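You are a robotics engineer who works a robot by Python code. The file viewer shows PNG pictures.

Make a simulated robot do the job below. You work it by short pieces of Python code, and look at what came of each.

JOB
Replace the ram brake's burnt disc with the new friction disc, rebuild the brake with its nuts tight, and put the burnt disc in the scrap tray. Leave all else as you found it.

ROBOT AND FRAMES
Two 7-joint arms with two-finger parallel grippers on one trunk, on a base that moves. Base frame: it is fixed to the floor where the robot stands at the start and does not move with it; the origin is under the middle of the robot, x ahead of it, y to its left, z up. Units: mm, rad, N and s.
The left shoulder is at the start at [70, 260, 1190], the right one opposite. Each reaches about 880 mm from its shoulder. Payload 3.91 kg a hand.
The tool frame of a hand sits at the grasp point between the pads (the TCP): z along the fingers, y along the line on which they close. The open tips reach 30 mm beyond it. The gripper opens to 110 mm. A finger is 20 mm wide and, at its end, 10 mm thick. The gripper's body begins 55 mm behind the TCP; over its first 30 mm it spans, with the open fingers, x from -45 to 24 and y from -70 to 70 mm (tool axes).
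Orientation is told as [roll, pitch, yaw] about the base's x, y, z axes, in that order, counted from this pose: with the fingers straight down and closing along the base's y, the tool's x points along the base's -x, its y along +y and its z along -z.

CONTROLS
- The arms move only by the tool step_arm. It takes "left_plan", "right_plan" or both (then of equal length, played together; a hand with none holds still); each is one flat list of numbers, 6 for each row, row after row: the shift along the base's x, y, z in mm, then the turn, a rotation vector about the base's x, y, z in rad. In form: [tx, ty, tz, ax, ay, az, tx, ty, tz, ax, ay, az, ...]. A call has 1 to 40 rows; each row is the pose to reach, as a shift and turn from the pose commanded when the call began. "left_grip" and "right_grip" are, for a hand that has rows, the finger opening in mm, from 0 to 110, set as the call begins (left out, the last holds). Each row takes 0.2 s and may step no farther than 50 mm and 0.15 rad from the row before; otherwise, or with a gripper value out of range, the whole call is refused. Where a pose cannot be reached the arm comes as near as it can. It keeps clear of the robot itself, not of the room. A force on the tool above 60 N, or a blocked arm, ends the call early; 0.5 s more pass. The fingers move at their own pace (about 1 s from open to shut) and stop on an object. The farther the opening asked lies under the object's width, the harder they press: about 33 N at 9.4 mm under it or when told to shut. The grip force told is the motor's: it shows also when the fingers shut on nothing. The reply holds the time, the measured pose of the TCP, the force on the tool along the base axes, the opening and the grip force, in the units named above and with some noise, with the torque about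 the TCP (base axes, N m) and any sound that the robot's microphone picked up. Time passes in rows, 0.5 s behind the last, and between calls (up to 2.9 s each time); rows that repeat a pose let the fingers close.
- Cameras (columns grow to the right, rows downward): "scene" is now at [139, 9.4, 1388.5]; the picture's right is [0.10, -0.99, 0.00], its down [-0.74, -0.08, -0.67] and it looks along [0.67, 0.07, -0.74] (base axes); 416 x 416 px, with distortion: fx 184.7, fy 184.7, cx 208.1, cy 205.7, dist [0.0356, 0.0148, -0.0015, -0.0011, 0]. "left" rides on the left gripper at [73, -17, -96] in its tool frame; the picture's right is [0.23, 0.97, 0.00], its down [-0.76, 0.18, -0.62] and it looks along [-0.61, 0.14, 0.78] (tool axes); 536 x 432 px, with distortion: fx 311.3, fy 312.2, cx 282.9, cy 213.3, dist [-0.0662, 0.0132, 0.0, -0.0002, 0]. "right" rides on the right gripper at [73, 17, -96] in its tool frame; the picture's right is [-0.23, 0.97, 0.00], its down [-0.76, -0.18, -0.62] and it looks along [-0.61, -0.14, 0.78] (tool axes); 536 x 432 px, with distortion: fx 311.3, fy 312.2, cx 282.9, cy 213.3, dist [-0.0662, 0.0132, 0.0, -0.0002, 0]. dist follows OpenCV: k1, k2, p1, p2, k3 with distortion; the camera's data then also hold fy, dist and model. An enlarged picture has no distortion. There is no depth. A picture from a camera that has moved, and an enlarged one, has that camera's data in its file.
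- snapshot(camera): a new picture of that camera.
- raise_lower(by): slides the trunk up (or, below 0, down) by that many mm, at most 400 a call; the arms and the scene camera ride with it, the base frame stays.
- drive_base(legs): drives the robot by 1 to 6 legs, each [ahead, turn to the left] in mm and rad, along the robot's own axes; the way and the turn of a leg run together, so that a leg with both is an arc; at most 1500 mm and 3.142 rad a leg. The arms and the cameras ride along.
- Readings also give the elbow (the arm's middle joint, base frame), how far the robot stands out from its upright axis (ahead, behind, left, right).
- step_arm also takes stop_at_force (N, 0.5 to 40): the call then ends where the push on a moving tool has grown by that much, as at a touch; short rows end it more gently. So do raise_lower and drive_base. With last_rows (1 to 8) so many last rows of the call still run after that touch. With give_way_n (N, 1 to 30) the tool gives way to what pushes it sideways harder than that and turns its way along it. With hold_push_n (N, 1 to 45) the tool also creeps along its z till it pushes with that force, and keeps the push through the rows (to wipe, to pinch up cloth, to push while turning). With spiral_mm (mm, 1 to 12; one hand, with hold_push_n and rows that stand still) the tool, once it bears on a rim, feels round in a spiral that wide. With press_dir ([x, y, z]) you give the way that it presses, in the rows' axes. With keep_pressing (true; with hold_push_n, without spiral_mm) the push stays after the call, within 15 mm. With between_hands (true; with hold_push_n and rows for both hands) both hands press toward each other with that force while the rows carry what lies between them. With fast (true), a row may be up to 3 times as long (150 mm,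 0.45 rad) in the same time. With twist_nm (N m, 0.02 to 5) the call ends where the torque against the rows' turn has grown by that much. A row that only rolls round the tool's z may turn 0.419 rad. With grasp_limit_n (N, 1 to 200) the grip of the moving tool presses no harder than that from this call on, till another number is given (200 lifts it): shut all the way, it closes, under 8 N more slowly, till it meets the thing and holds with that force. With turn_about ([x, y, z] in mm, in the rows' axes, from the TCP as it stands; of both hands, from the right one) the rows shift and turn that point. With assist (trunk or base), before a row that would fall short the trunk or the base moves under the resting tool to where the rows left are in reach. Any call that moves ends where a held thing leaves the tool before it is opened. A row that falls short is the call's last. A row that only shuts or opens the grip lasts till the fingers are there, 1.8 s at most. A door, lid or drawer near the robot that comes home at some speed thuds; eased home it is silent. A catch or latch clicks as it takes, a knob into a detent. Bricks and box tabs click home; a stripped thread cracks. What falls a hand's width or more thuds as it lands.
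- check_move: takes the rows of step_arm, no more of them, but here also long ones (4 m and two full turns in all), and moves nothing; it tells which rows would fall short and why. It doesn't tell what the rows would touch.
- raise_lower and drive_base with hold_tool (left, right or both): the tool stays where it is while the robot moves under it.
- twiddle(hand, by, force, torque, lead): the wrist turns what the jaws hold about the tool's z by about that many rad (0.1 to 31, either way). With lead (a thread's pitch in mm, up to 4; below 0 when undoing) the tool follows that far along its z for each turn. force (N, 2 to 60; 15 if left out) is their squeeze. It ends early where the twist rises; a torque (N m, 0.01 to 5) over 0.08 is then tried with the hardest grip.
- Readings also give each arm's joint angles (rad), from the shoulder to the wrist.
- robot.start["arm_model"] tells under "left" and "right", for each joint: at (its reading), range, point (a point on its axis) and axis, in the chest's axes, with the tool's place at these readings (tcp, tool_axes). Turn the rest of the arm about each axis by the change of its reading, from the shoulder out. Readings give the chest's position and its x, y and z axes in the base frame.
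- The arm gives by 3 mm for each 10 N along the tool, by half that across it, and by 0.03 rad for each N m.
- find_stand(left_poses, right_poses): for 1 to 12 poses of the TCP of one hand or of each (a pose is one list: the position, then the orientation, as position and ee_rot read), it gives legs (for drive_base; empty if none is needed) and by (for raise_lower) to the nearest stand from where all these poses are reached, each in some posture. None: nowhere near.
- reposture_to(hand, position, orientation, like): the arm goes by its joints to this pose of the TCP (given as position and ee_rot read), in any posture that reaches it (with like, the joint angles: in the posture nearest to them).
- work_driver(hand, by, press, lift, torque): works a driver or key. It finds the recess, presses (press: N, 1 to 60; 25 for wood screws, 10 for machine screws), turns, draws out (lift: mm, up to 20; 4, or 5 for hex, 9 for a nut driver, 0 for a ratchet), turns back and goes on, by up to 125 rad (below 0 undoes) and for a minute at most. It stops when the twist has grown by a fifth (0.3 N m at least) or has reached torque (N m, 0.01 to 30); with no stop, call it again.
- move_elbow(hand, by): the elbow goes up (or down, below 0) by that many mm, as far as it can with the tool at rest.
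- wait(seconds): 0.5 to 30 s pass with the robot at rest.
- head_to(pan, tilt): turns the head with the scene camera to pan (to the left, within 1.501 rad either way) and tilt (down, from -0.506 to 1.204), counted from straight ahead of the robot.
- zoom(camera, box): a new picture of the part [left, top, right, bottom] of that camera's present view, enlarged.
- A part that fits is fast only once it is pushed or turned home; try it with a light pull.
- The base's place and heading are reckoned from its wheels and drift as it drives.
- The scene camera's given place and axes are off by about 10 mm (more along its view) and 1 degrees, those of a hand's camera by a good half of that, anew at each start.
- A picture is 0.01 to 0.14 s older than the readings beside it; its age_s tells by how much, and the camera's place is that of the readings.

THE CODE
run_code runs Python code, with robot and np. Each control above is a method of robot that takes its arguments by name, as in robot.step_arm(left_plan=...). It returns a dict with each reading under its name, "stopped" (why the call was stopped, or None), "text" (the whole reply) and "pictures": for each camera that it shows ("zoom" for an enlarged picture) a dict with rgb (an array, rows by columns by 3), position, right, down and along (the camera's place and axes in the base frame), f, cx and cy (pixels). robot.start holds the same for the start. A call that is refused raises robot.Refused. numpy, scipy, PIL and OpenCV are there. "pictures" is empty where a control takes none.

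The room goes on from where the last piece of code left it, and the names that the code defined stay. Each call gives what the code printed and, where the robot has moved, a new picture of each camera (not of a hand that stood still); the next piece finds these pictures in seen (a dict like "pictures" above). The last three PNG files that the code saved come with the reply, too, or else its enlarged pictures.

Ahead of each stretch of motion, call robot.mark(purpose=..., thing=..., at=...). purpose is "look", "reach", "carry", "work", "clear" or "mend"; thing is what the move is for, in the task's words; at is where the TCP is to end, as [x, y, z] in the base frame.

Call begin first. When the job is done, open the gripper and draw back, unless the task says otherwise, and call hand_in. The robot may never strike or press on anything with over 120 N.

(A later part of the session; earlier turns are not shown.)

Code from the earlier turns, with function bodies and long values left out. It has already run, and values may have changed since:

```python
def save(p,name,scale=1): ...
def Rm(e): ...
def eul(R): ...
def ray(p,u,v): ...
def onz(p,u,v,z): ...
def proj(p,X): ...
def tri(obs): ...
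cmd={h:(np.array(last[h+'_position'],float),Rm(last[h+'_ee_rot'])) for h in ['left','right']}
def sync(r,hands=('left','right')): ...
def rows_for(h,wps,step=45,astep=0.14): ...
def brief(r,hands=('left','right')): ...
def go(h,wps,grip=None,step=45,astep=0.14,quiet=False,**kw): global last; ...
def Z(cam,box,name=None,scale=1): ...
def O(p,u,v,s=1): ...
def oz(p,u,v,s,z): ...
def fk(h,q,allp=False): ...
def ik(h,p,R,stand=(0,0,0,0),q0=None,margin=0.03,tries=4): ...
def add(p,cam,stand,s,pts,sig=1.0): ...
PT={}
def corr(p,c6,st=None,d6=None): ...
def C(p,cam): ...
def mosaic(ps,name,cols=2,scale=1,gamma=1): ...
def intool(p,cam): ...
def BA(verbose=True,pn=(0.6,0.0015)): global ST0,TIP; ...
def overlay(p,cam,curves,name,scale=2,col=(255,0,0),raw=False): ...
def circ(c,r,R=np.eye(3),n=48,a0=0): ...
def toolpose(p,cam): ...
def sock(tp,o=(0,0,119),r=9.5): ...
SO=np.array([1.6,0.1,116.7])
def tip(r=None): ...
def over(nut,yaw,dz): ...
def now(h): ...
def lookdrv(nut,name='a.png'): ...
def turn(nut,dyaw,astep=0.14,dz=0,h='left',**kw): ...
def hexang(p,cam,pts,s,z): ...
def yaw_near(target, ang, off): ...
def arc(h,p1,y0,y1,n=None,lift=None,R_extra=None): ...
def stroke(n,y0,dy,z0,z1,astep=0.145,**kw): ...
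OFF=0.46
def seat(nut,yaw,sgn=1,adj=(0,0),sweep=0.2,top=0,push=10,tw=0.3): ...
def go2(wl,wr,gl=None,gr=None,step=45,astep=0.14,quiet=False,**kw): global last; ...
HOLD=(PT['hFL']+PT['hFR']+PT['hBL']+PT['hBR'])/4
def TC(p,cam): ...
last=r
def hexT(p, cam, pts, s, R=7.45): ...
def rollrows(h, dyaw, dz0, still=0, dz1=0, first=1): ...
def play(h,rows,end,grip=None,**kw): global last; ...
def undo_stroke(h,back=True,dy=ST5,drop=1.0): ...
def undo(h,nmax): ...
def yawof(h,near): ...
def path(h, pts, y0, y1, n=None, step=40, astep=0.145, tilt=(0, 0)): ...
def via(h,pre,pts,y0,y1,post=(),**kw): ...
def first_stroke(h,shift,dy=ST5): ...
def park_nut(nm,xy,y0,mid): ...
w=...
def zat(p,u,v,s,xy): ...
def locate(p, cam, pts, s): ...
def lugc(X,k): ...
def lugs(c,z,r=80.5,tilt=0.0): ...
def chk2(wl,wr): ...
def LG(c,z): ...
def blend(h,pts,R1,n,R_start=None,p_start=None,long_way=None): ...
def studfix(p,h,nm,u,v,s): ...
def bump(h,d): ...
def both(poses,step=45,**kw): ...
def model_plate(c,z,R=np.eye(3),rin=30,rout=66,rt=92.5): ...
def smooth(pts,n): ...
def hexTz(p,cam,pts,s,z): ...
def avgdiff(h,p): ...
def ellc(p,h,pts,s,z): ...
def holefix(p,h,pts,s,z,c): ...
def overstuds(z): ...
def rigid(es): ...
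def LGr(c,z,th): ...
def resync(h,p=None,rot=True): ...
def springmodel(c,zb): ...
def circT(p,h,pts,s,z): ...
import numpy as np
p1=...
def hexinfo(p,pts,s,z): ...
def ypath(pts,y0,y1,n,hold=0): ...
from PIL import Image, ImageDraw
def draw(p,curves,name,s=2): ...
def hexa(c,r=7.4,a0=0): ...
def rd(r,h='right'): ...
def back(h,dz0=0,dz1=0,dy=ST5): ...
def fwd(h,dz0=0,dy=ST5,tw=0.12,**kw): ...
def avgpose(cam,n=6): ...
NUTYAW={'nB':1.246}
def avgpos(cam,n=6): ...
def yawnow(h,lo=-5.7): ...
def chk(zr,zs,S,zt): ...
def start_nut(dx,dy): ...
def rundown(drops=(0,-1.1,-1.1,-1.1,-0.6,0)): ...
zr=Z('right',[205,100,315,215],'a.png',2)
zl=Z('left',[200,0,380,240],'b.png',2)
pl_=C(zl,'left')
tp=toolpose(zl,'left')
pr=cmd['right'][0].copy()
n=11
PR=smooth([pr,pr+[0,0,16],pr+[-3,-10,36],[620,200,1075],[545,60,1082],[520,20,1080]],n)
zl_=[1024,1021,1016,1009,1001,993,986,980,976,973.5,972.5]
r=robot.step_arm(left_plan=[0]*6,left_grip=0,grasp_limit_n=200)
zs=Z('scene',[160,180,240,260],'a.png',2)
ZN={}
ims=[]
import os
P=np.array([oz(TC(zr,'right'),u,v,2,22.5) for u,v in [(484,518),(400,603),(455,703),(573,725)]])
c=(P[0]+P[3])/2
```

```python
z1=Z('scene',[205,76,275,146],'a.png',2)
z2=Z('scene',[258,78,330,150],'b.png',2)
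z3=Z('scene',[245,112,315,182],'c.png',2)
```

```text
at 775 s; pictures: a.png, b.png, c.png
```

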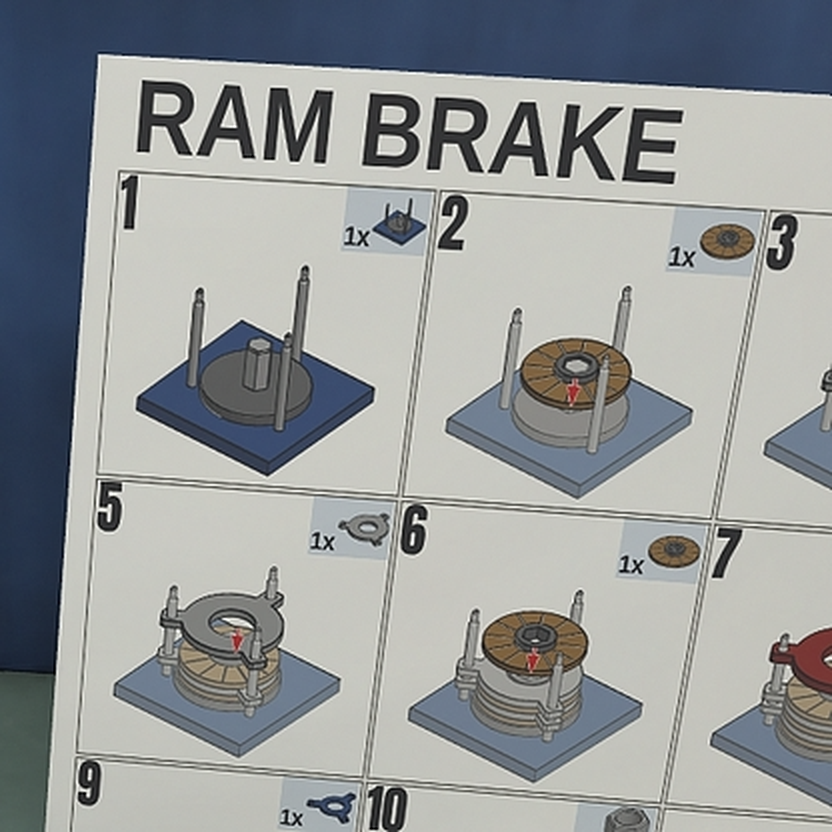

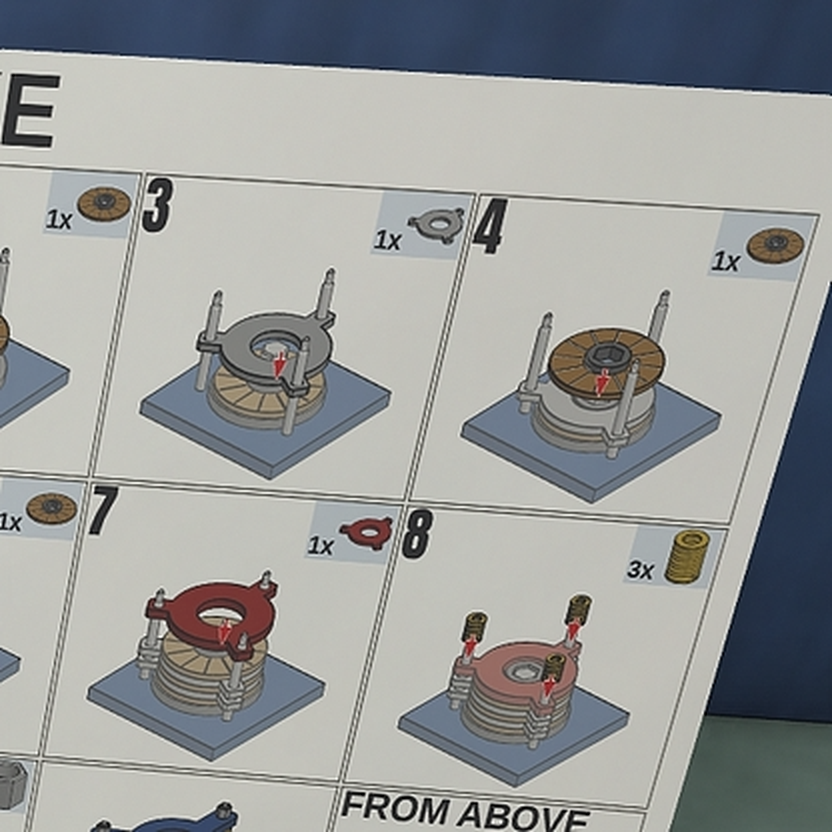

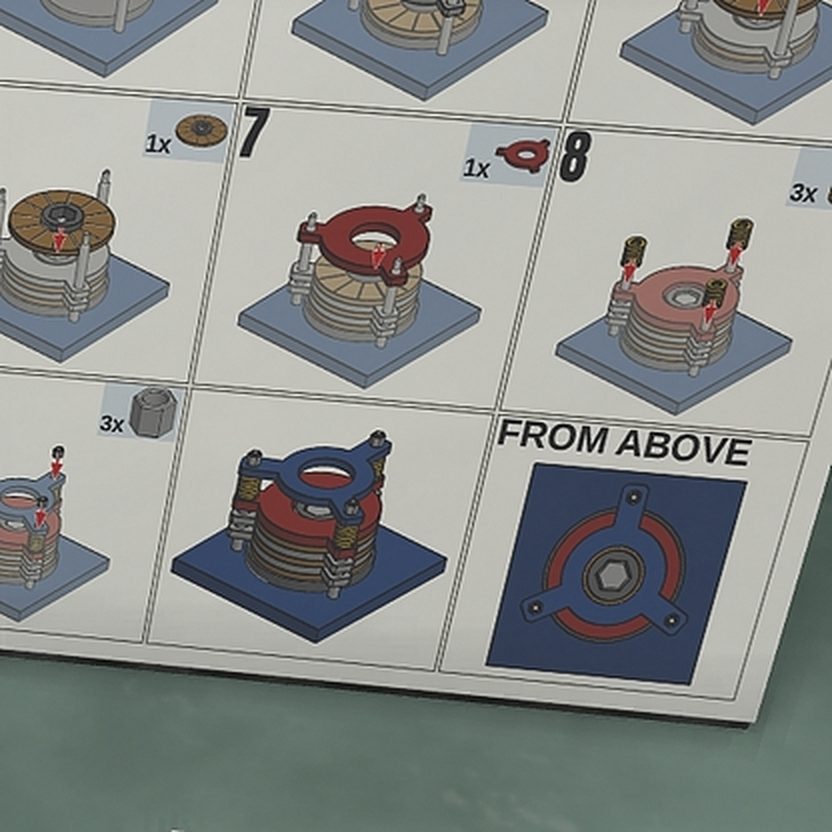

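```python
pl=cmd['left'][0].copy()
YD=0.28+OFF-2*np.pi/3; print(YD)
SO=np.array([0.8,0.1,116.7])
o=over(PT['nA'],YD,8); print(o)
tg=np.array(o[0],float)
robot.mark(purpose="carry",thing="nut driver",at=list(tg))
Ry=Rm([0,0,-1.671])
w=[(pl+[0,0,8],Ry),(pl+[0,0,22],Ry),(pl+[0,0,42],Ry),(pl+[0,0,66],Ry)]
p1=pl+[0,0,66]
w+=ypath([p1,p1+[-12,-9,30],[760,552,1112],[620,440,1130],tg+[6,4,12],tg],-1.671,YD,13)
print(np.round([x[0] for x in w]))
r=go('left',w,step=49)
lookdrv(PT['nA'])
```

```text
-1.3543951023931953
[ 550.44  387.58 1112.5 ]
Traceback (most recent call last):
  File "code153", line 6, in <module>
    robot.mark(purpose="carry",thing="nut driver",at=list(tg))
                                                     ~~~~^^^^
TypeError: iteration over a 0-d array
at 775 s; pictures: none, as the robot has not moved
```

```python
tg=np.array(o,float)
robot.mark(purpose="carry",thing="nut driver",at=list(tg))
Ry=Rm([0,0,-1.671])
w=[(pl+[0,0,8],Ry),(pl+[0,0,22],Ry),(pl+[0,0,42],Ry),(pl+[0,0,66],Ry)]
p1=pl+[0,0,66]
w+=ypath([p1,p1+[-12,-9,30],[760,552,1112],[620,440,1130],tg+[6,4,12],tg],-1.671,YD,13)
print(np.round([x[0] for x in w]))
r=go('left',w,step=49)
lookdrv(PT['nA'])
```

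```text
[[ 846.  620.  980.]
 [ 846.  620.  994.]
 [ 846.  620. 1014.]
 [ 846.  620. 1038.]
 [ 842.  616. 1054.]
 [ 832.  609. 1072.]
 [ 813.  594. 1088.]
 [ 786.  572. 1103.]
 [ 755.  548. 1113.]
 [ 724.  523. 1119.]
 [ 692.  497. 1125.]
 [ 659.  471. 1128.]
 [ 628.  447. 1130.]
 [ 599.  424. 1130.]
 [ 573.  404. 1128.]
 [ 557.  392. 1125.]
 [ 550.  388. 1113.]]
t=778.4 stopped=None
 left pos [550.1, 386.9, 1112.1] rot [-0.001, 0.007, -1.359] F [-0.1, 0.5, -0.8] T [-0.02, -0.03, 0.01] w 17.5 ff 33.2 
  left joints allow a turn about the tool's z of: [5.061, -0.698]
cam tip [-0.8  -1.16  7.39]
at 778 s; pictures: scene, left, a.png
```

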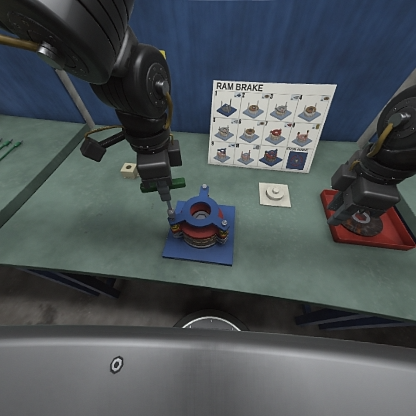

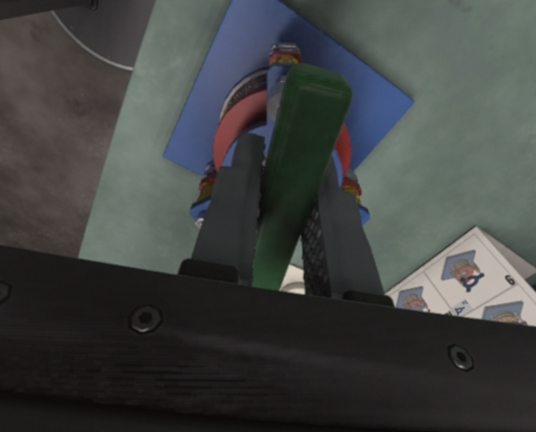

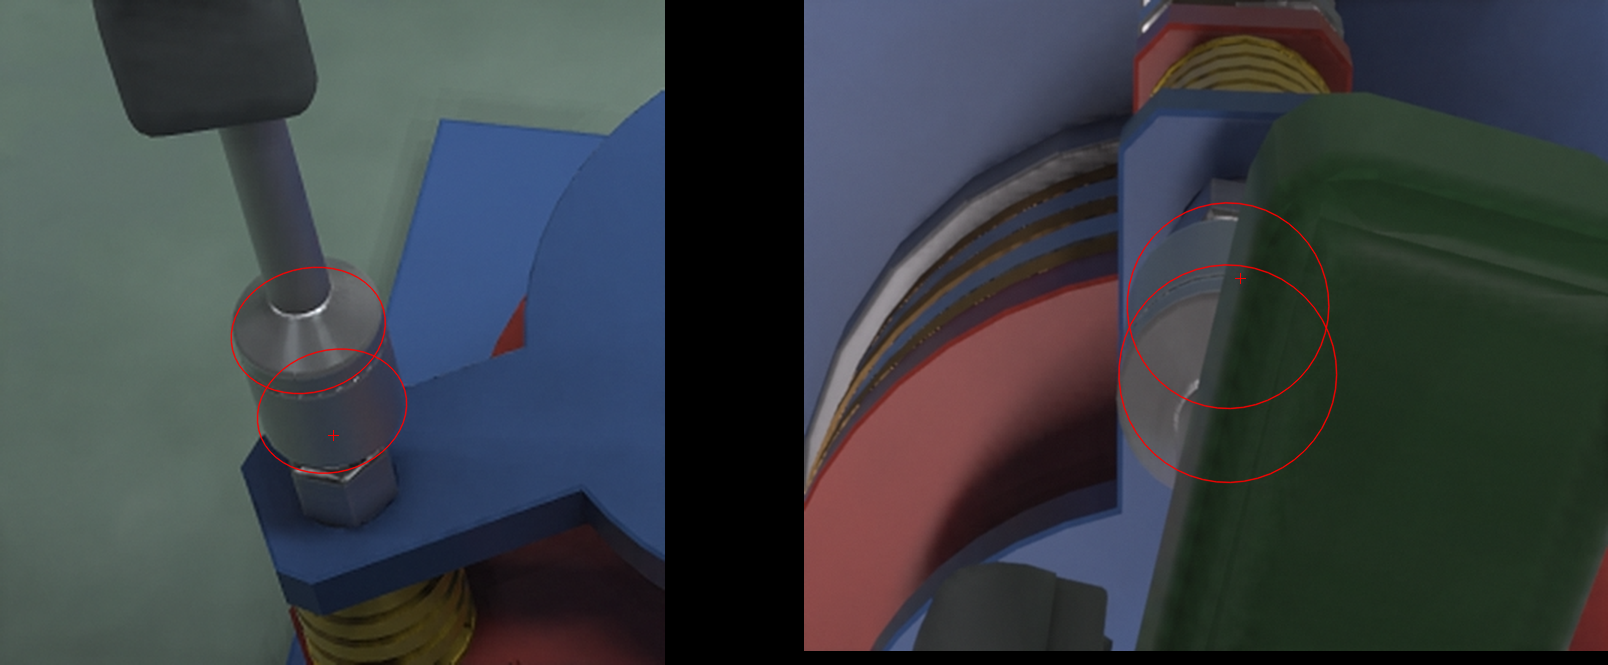

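```python
def sockviews(k,so,d=(0,0,8),a0=0.28):
    N=PT[k]
    zl=Z('left',[245,62,325,126])
    uv=np.array(proj(C(seen['scene'],'scene'),N+[0,0,5])).ravel()
    zs=Z('scene',[int(uv[0])-14,int(uv[1])-14,int(uv[0])+14,int(uv[1])+14])
    pt=TC(zl,'left'); pb=C(zl,'left'); tp,Rt=toolpose(zl,'left')
    so=np.array(so,float)
    # nut expressed in the tool frame, assuming that the socket tip is d away from the stud top
    nT=so-Rt.T@np.array(d,float)
    hx=lambda dz:[nT+Rt.T@(v-N) for v in hexa([N[0],N[1],N[2]+dz],r=7.5,a0=a0)]
    draw(pt,[(circ(so,9.9),(255,0,0)),(circ(so-[0,0,17],9.9),(255,0,0)),(hx(-2.7),(0,255,0)),(hx(-13.5),(0,255,0))],'l.png',s=2)
    ps=C(zs,'scene'); T=N+np.array(d,float)
    draw(ps,[(circ(T,9.9),(255,0,0)),(circ(T+[0,0,17],9.9),(255,0,0)),(hexa([N[0],N[1],N[2]-2.7],r=7.5,a0=a0),(0,255,0)),(hexa([N[0],N[1],N[2]-13.5],r=7.5,a0=a0),(0,255,0))],'s.png',s=2)
    print('tool',np.round(tp,1),'tip-nut by readings',np.round(tp+Rt@so-N,1))
    return zl,zs
zl,zs=sockviews('nA',(-0.8,0.1,116.7),(0,0,7.5))
```

```text
tool [ 550.   385.7 1111.9] tip-nut by readings [-0.5 -2.7  7.4]
at 778 s; pictures: l.png, s.png
```

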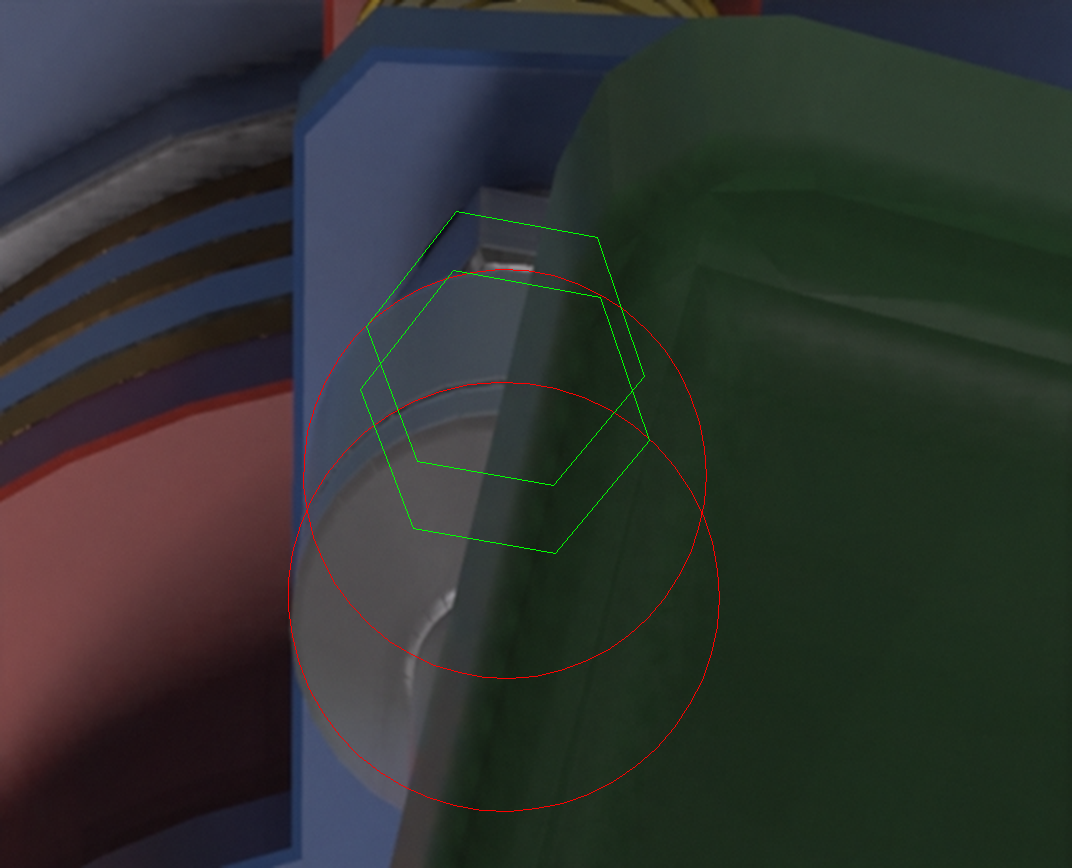

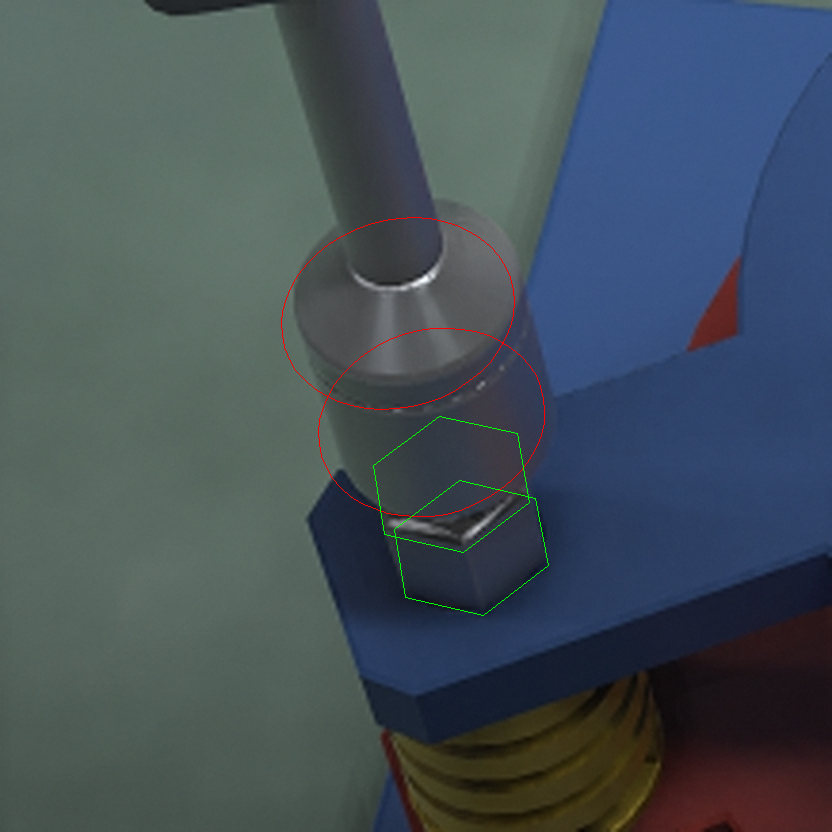

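```python
SO=np.array([-0.8,0.1,116.7])
adj=np.array([0.6,-0.2,0])
robot.mark(purpose="work",thing="nut",at=list(over(PT['nA']+adj,YD,-10)))
r=go('left',[(over(PT['nA']+adj,YD,3),None,5),(over(PT['nA']+adj,YD,-13),None,2.7)],stop_at_force=5)
print('tip',tip()-PT['nA'])
zl,zs=sockviews('nA',SO,(0,0,(tip()-PT['nA'])[2]))
```

```text
t=780.0 stopped=stopped in row 5 (left hand): the force on the tool changed by as much as was asked; the commanded pose now lies on the row's line, as far along as the tool got
 left pos [551.8, 389.4, 1103.7] rot [-0.002, 0.009, -1.359] F [0.0, 0.1, 0.7] T [-0.01, 0.03, 0.0] w 17.5 ff 32.9 
  left joints allow a turn about the tool's z of: [5.061, -0.698] | stopped in row 5 (left hand): the force on the tool changed by as much as was asked; the commanded pose now lies on the row's line, as far along as the tool got
tip [ 1.25  1.23 -0.81]
tool [ 551.5  387.2 1102.6] tip-nut by readings [ 0.6 -1.2 -1.9]
at 780 s; pictures: scene, left, l.png, s.png
```

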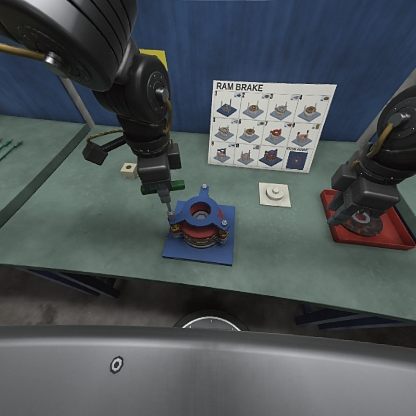

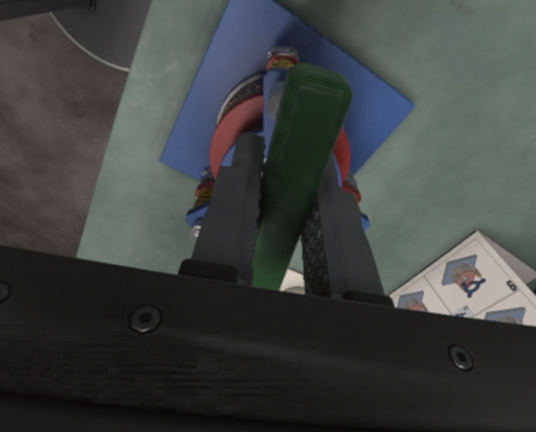

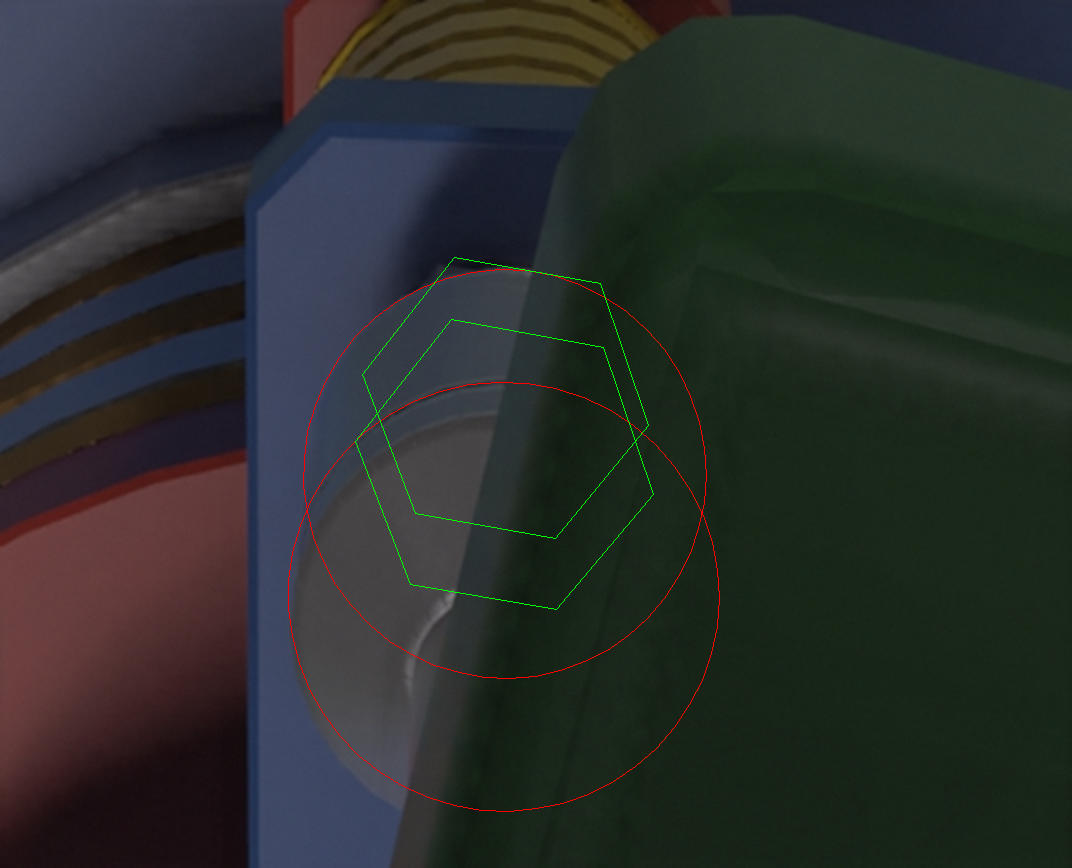

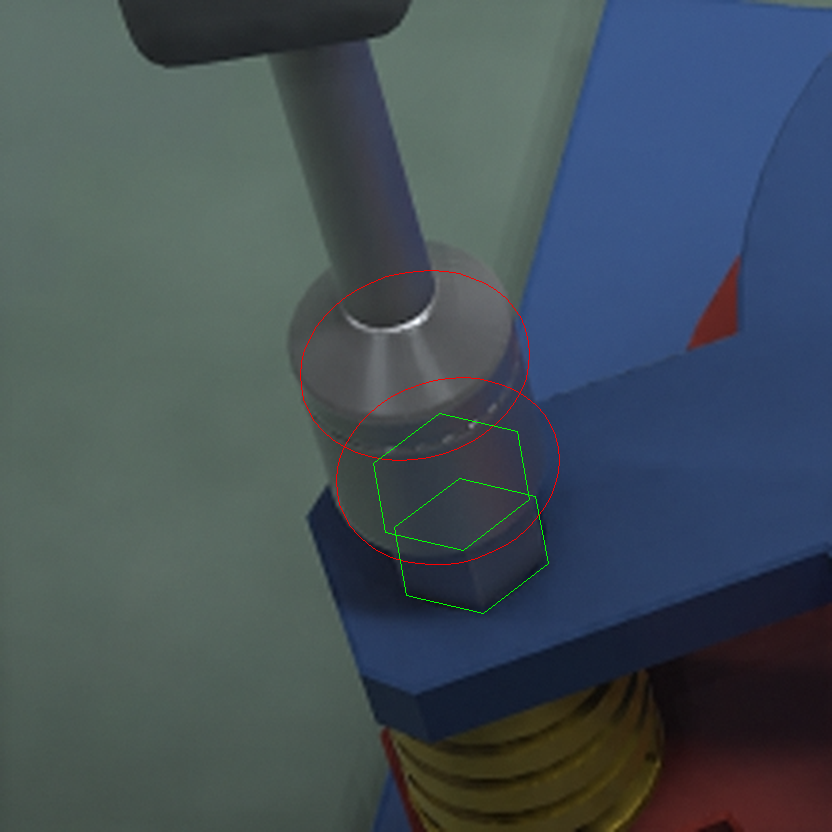

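```python
p=cmd['left'][0].copy(); Rc=cmd['left'][1].copy()
from scipy.spatial.transform import Rotation as Ro
def relrows(h,shift,yaws):
    return [[*shift,0,0,y] for y in yaws]
def playrel(h,rows,**kw):
    r=robot.step_arm(**{h+'_plan':[float(v) for row in rows for v in row]},**kw)
    last.clear(); last.update(r) if isinstance(last,dict) else None
    return r
rows=relrows('left',[-0.6,-0.6,0],[0.04,0.04]+list(np.arange(0.015,-0.21,-0.025)))
print(len(rows), type(last))
r=robot.step_arm(left_plan=[float(v) for row in rows for v in row],hold_push_n=10,twist_nm=0.3)
print(rd(r,'left'))
def tipr(r): 
    return np.array(r['left_position'])+Rm(r['left_ee_rot'])@SO
print('tip',tipr(r)-PT['nA'])
zl,zs=sockviews('nA',SO,(0,0,(tipr(r)-PT['nA'])[2]))
```

```text
11 <class 'dict'>
t=782.5 pos=[ 550.5  388.6 1098.2] yaw=-1.519 F=[0.1, 0.2, 8.6] T=[0.01, 0.12, 0.58] w=17.5 stop=None
tip [ 0.74 -0.44 -6.3 ]
tool [ 550.   387.9 1098.5] tip-nut by readings [ 0.1 -1.  -6. ]
at 782 s; pictures: scene, left, l.png, s.png
```

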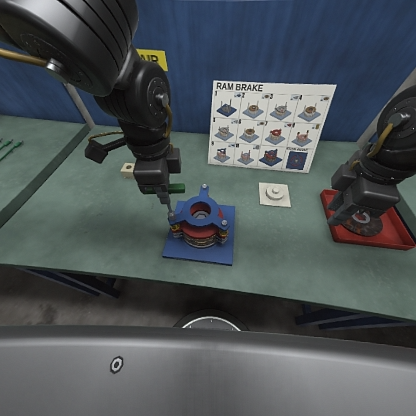

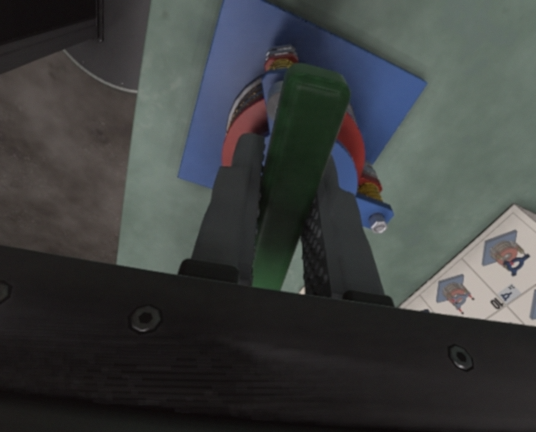

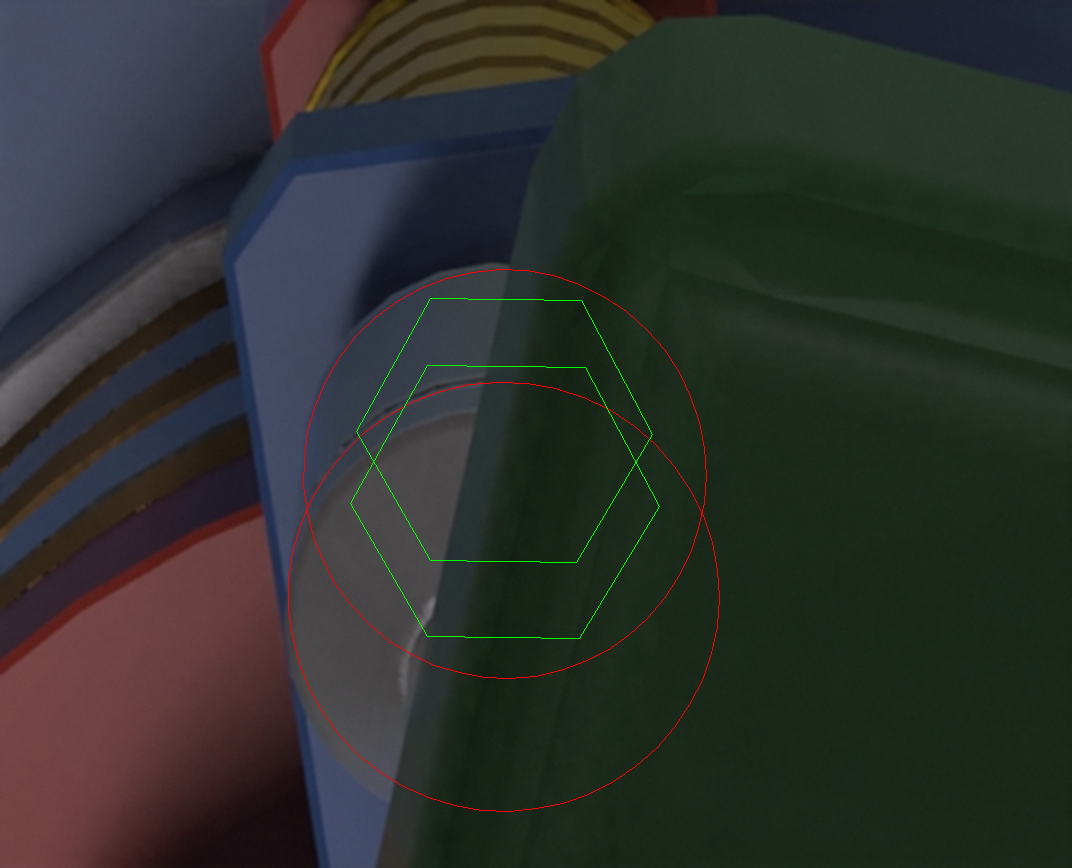

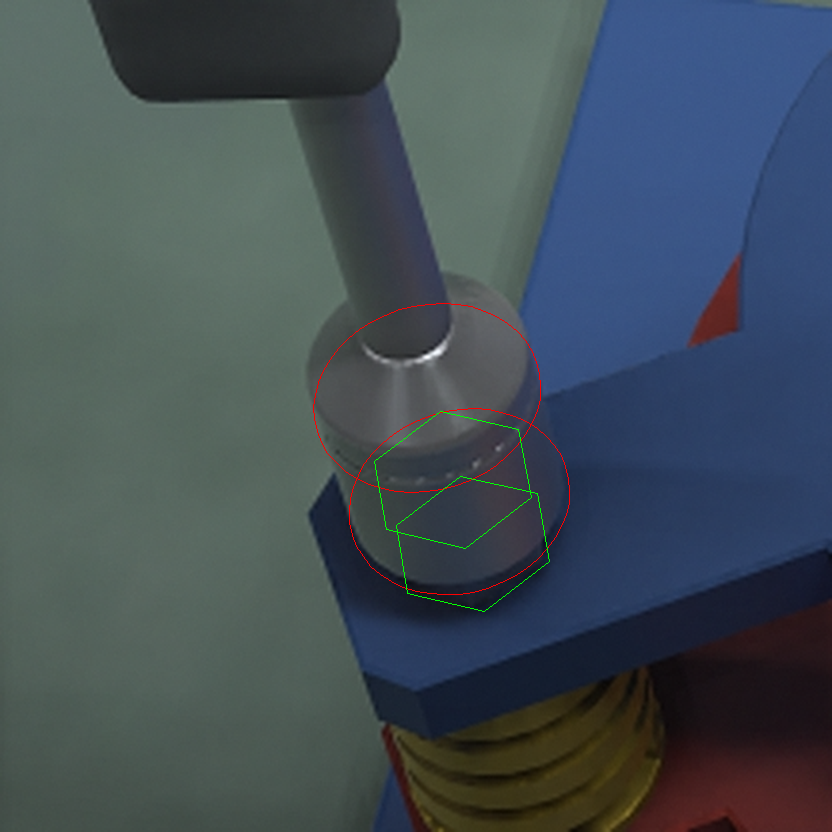

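```python
rows=relrows('left',[0,0,0],list(np.arange(-0.0125,-0.101,-0.0125)))
r=robot.step_arm(left_plan=[float(v) for row in rows for v in row],hold_push_n=14,twist_nm=0.3)
print(rd(r,'left'),r['left_finger_force'])
print('tip',tipr(r)-PT['nA'])
zl,zs=sockviews('nA',SO,(0,0,(tipr(r)-PT['nA'])[2]))
```

```text
t=784.6 pos=[ 550.3  388.6 1098. ] yaw=-1.609 F=[-0.6, 0.8, 11.8] T=[0.03, 0.06, 0.71] w=17.6 stop=None 32.9
tip [ 0.59 -0.61 -6.5 ]
tool [ 550.6  388.2 1099.8] tip-nut by readings [ 1.1 -1.1 -4.7]
at 785 s; pictures: scene, left, l.png, s.png
```

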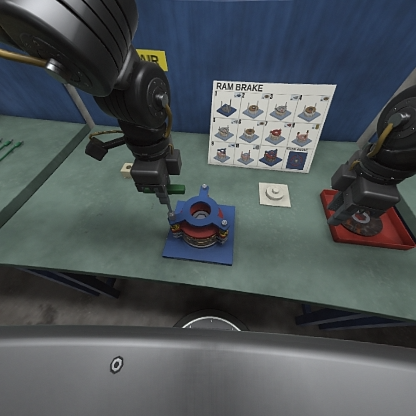

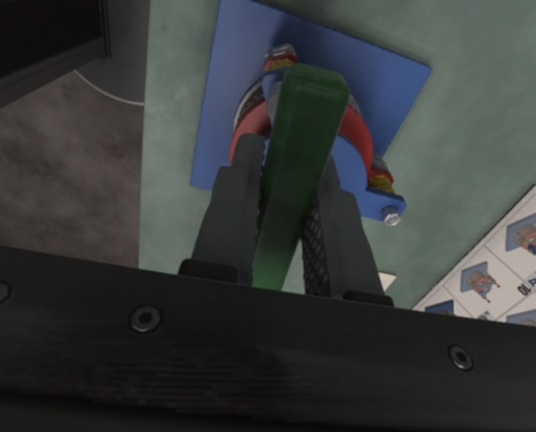

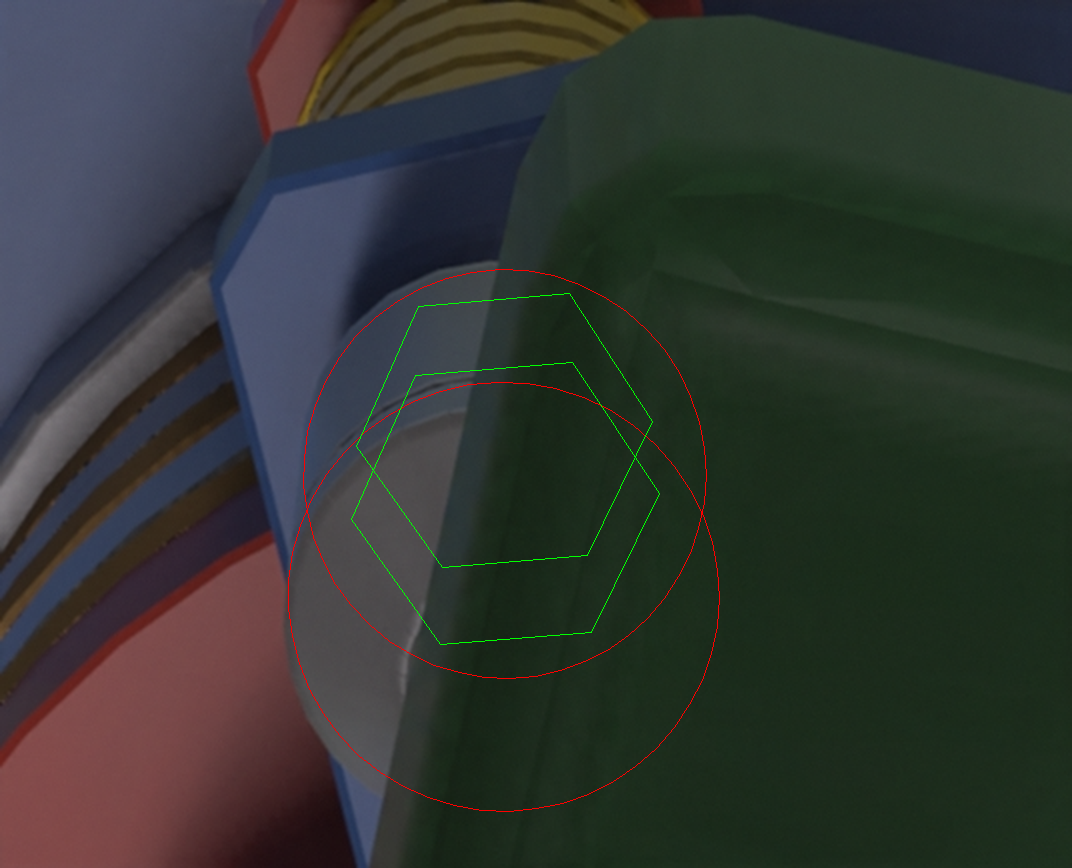

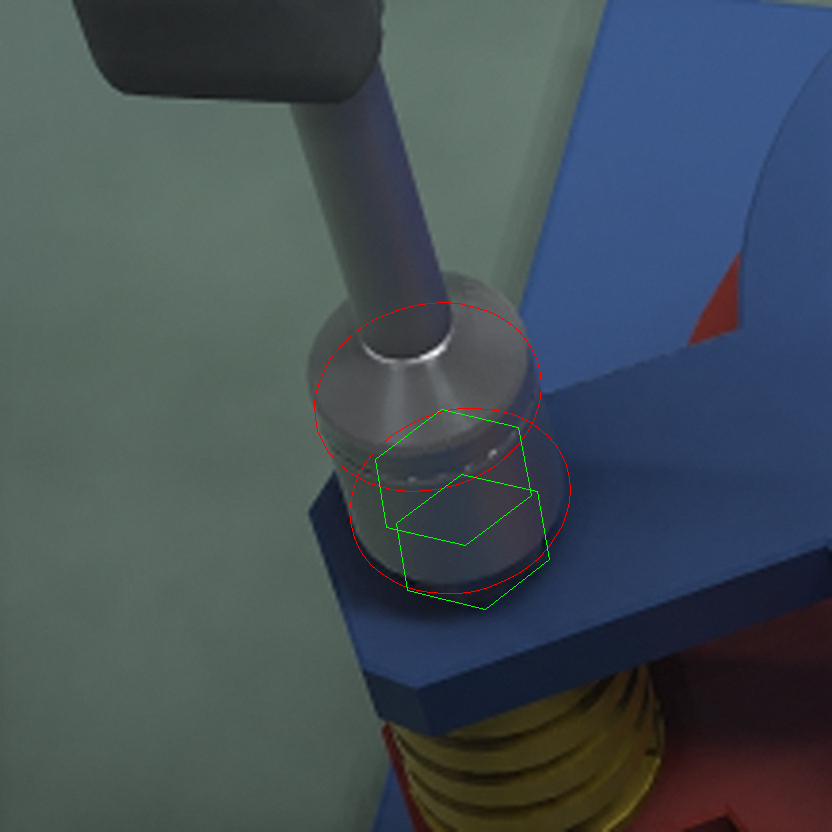

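```python
rows=relrows('left',[0,0,0],list(np.arange(-0.02,-0.141,-0.02)))
r=robot.step_arm(left_plan=[float(v) for row in rows for v in row],hold_push_n=12,twist_nm=0.25)
print(rd(r,'left'),r['left_finger_force'])
print('tip',tipr(r)-PT['nA']); print([l for l in r['text'].split('\n') if 'sound' in l.lower() or 'heard' in l.lower()])
```

```text
t=786.5 pos=[ 550.4  388.6 1097.9] yaw=-1.753 F=[-0.1, 1.0, 13.1] T=[0.01, 0.07, 0.78] w=17.9 stop=None 32.5
tip [ 0.35 -0.54 -6.6 ]
[]
at 787 s; pictures: scene, left
```

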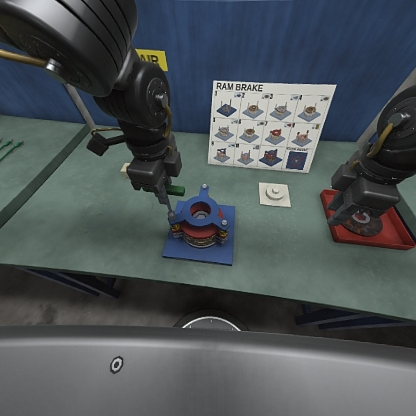

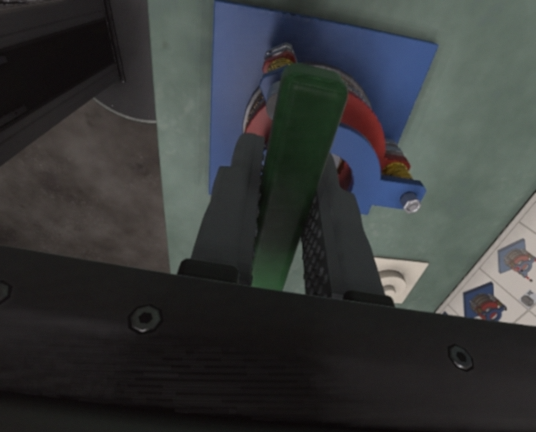

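```python
def under(k,name,n=6,gain=2.6):
    N=PT[k]
    uv=np.array(proj(C(seen['scene'],'scene'),N-[0,0,8])).ravel()
    acc=0
    for i in range(n):
        z=Z('scene',[int(uv[0])-10,int(uv[1])-10,int(uv[0])+10,int(uv[1])+10]); acc=acc+z['rgb'].astype(float)
    z=dict(z); z['rgb']=np.clip(acc/n*gain,0,255).astype(np.uint8)
    p=C(z,'scene'); p['rgb']=z['rgb']
    Image.fromarray(z['rgb']).resize((1248,1248),Image.LANCZOS).crop((324,324,924,924)).save(name)
    for a0 in (0.28,0.0,-0.2):
        print(a0,[np.round(np.array(proj(p,v)).ravel()*3-324).tolist() for v in hexa([N[0],N[1],N[2]-13.5],r=7.5,a0=a0)[2:5]])
    return z
z=under('nA','a.png')
```

```text
0.28 [[236.0, 444.0], [366.0, 474.0], [475.0, 390.0]]
0.0 [[217.0, 417.0], [327.0, 478.0], [456.0, 421.0]]
-0.2 [[209.0, 396.0], [300.0, 475.0], [437.0, 440.0]]
at 787 s; pictures: a.png
```

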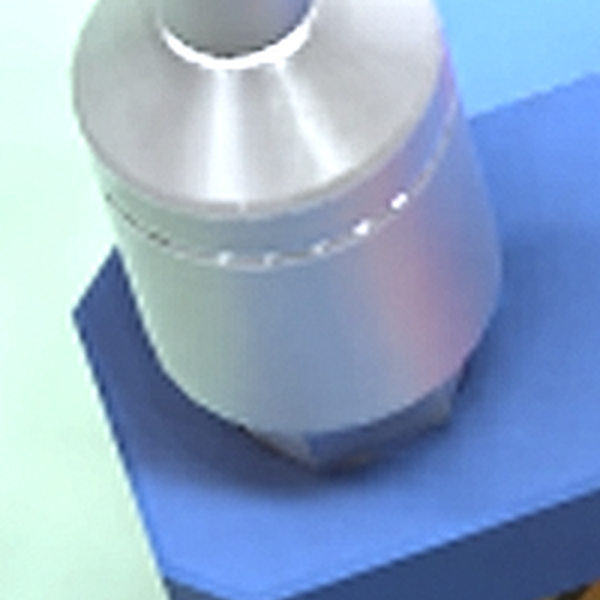

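```python
rows=relrows('left',[0,0,0],list(np.arange(-0.025,-0.201,-0.025)))
r=robot.step_arm(left_plan=[float(v) for row in rows for v in row],hold_push_n=12,twist_nm=0.25)
print(rd(r,'left'),r['left_finger_force'])
print('tip',tipr(r)-PT['nA']); print(r['text'][-400:])
z=under('nA','a.png')
```

```text
t=790.7 pos=[ 551.   389.3 1097.7] yaw=-1.917 F=[-1.3, 1.7, -1.1] T=[0.01, 0.09, 0.59] w=21.5 stop=stopped in row 8 (left hand): the torque grew by the amount asked; the commanded pose is now the measured one 33.2
tip [ 0.53 -0.02 -6.8 ]
-1.396]
trunk travel left (down, up): [-710.0, 230.0]
robot x, y, heading: [160.4, 284.3, -0.023]
stands out: [449.0, 284.0, 425.0, 558.0]
chest position: [161.1, 282.9, 1198.7]
chest axes: [[0.9997, -0.025, 0.0], [0.025, 0.9997, -0.0001], [0.0, 0.0001, 1.0]]
head pan, tilt: [0.052, 0.949]
stopped in row 8 (left hand): the torque grew by the amount asked; the commanded pose is now the measured one
0.28 [[237.0, 449.0], [367.0, 479.0], [475.0, 395.0]]
0.0 [[217.0, 422.0], [328.0, 483.0], [456.0, 426.0]]
-0.2 [[210.0, 400.0], [300.0, 481.0], [437.0, 445.0]]
at 791 s; pictures: scene, left, a.png
```

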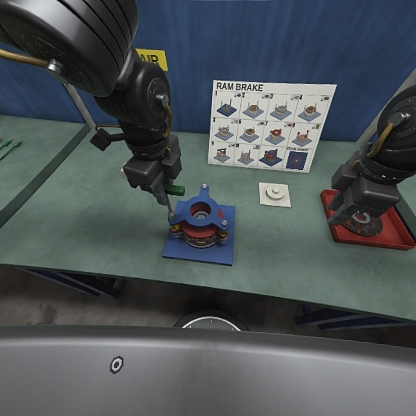

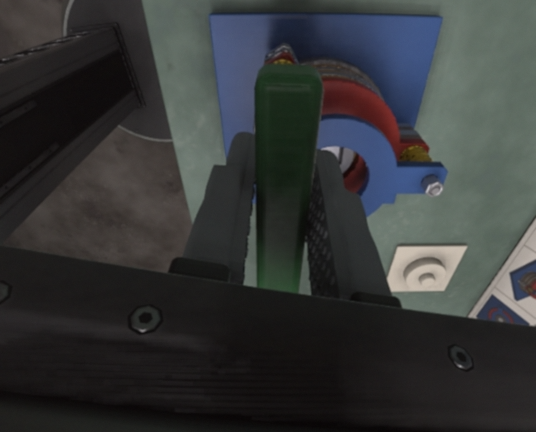

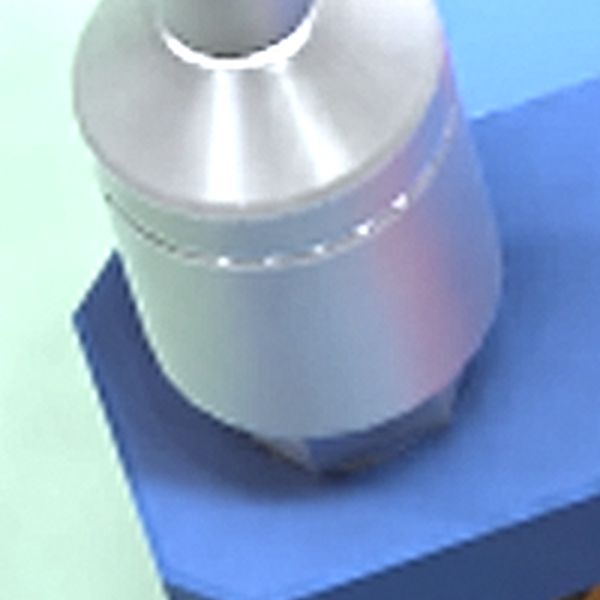

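```python
last.update({k:r[k] for k in ('left_position','left_ee_rot')})
cmd['left']=(np.array(r['left_position'],float),Rm(r['left_ee_rot']))
p=cmd['left'][0].copy()
robot.mark(purpose="clear",thing="nut",at=list(p+[0,0,20]))
r=go('left',[(p,Rm([0,0,-1.82])),(p,Rm([0,0,-1.73])),(p+[0,0,1.5],Rm([0,0,-1.71]))])
print(rd(r,'left'))
YD=-1.33
tg=over(PT['nB'],YD,6)
p=cmd['left'][0].copy()
robot.mark(purpose="carry",thing="nut driver",at=list(tg))
w=[(p+[0,0,5],Rm([0,0,-1.71])),(p+[0,0,12],Rm([0,0,-1.71]))]
p1=p+[0,0,12]
w+=ypath([p1,p1+[-1,-8,12],[543,320,1128],tg+[0.5,8,9],tg],-1.71,YD,7)
print(np.round([x[0] for x in w]))
if abs(r['left_ft_torque'][2])<0.2 and r['left_grip_width']<18.2:
    r=go('left',w,step=49)
    zl,zs=sockviews('nB',SO,(0,0,(tipr(r)-PT['nB'])[2]))
```

```text
t=791.6 stopped=None
 left pos [551.0, 389.5, 1097.8] rot [-0.004, 0.0, -1.726] F [-1.4, -0.1, -4.6] T [0.01, 0.07, 0.1] w 17.6 ff 33.4 
  left joints allow a turn about the tool's z of: [4.712, -1.047]
t=791.6 pos=[ 551.   389.5 1097.8] yaw=-1.726 F=[-1.4, -0.1, -4.6] T=[0.01, 0.07, 0.1] w=17.6 stop=None
[[ 551.  389. 1104.]
 [ 551.  389. 1111.]
 [ 550.  382. 1123.]
 [ 548.  364. 1126.]
 [ 545.  336. 1128.]
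 [ 541.  307. 1128.]
 [ 538.  279. 1124.]
 [ 536.  260. 1120.]
 [ 535.  251. 1110.]]
t=794.0 stopped=None
 left pos [536.8, 250.6, 1110.7] rot [-0.002, 0.003, -1.344] F [0.2, -0.7, -1.2] T [-0.01, -0.03, 0.01] w 17.6 ff 33.3 
  left joints allow a turn about the tool's z of: [5.411, -0.698]
tool [ 536.4  251.4 1110. ] tip-nut by readings [0.8 0.4 5.6]
at 794 s; pictures: scene, left, l.png, s.png
```

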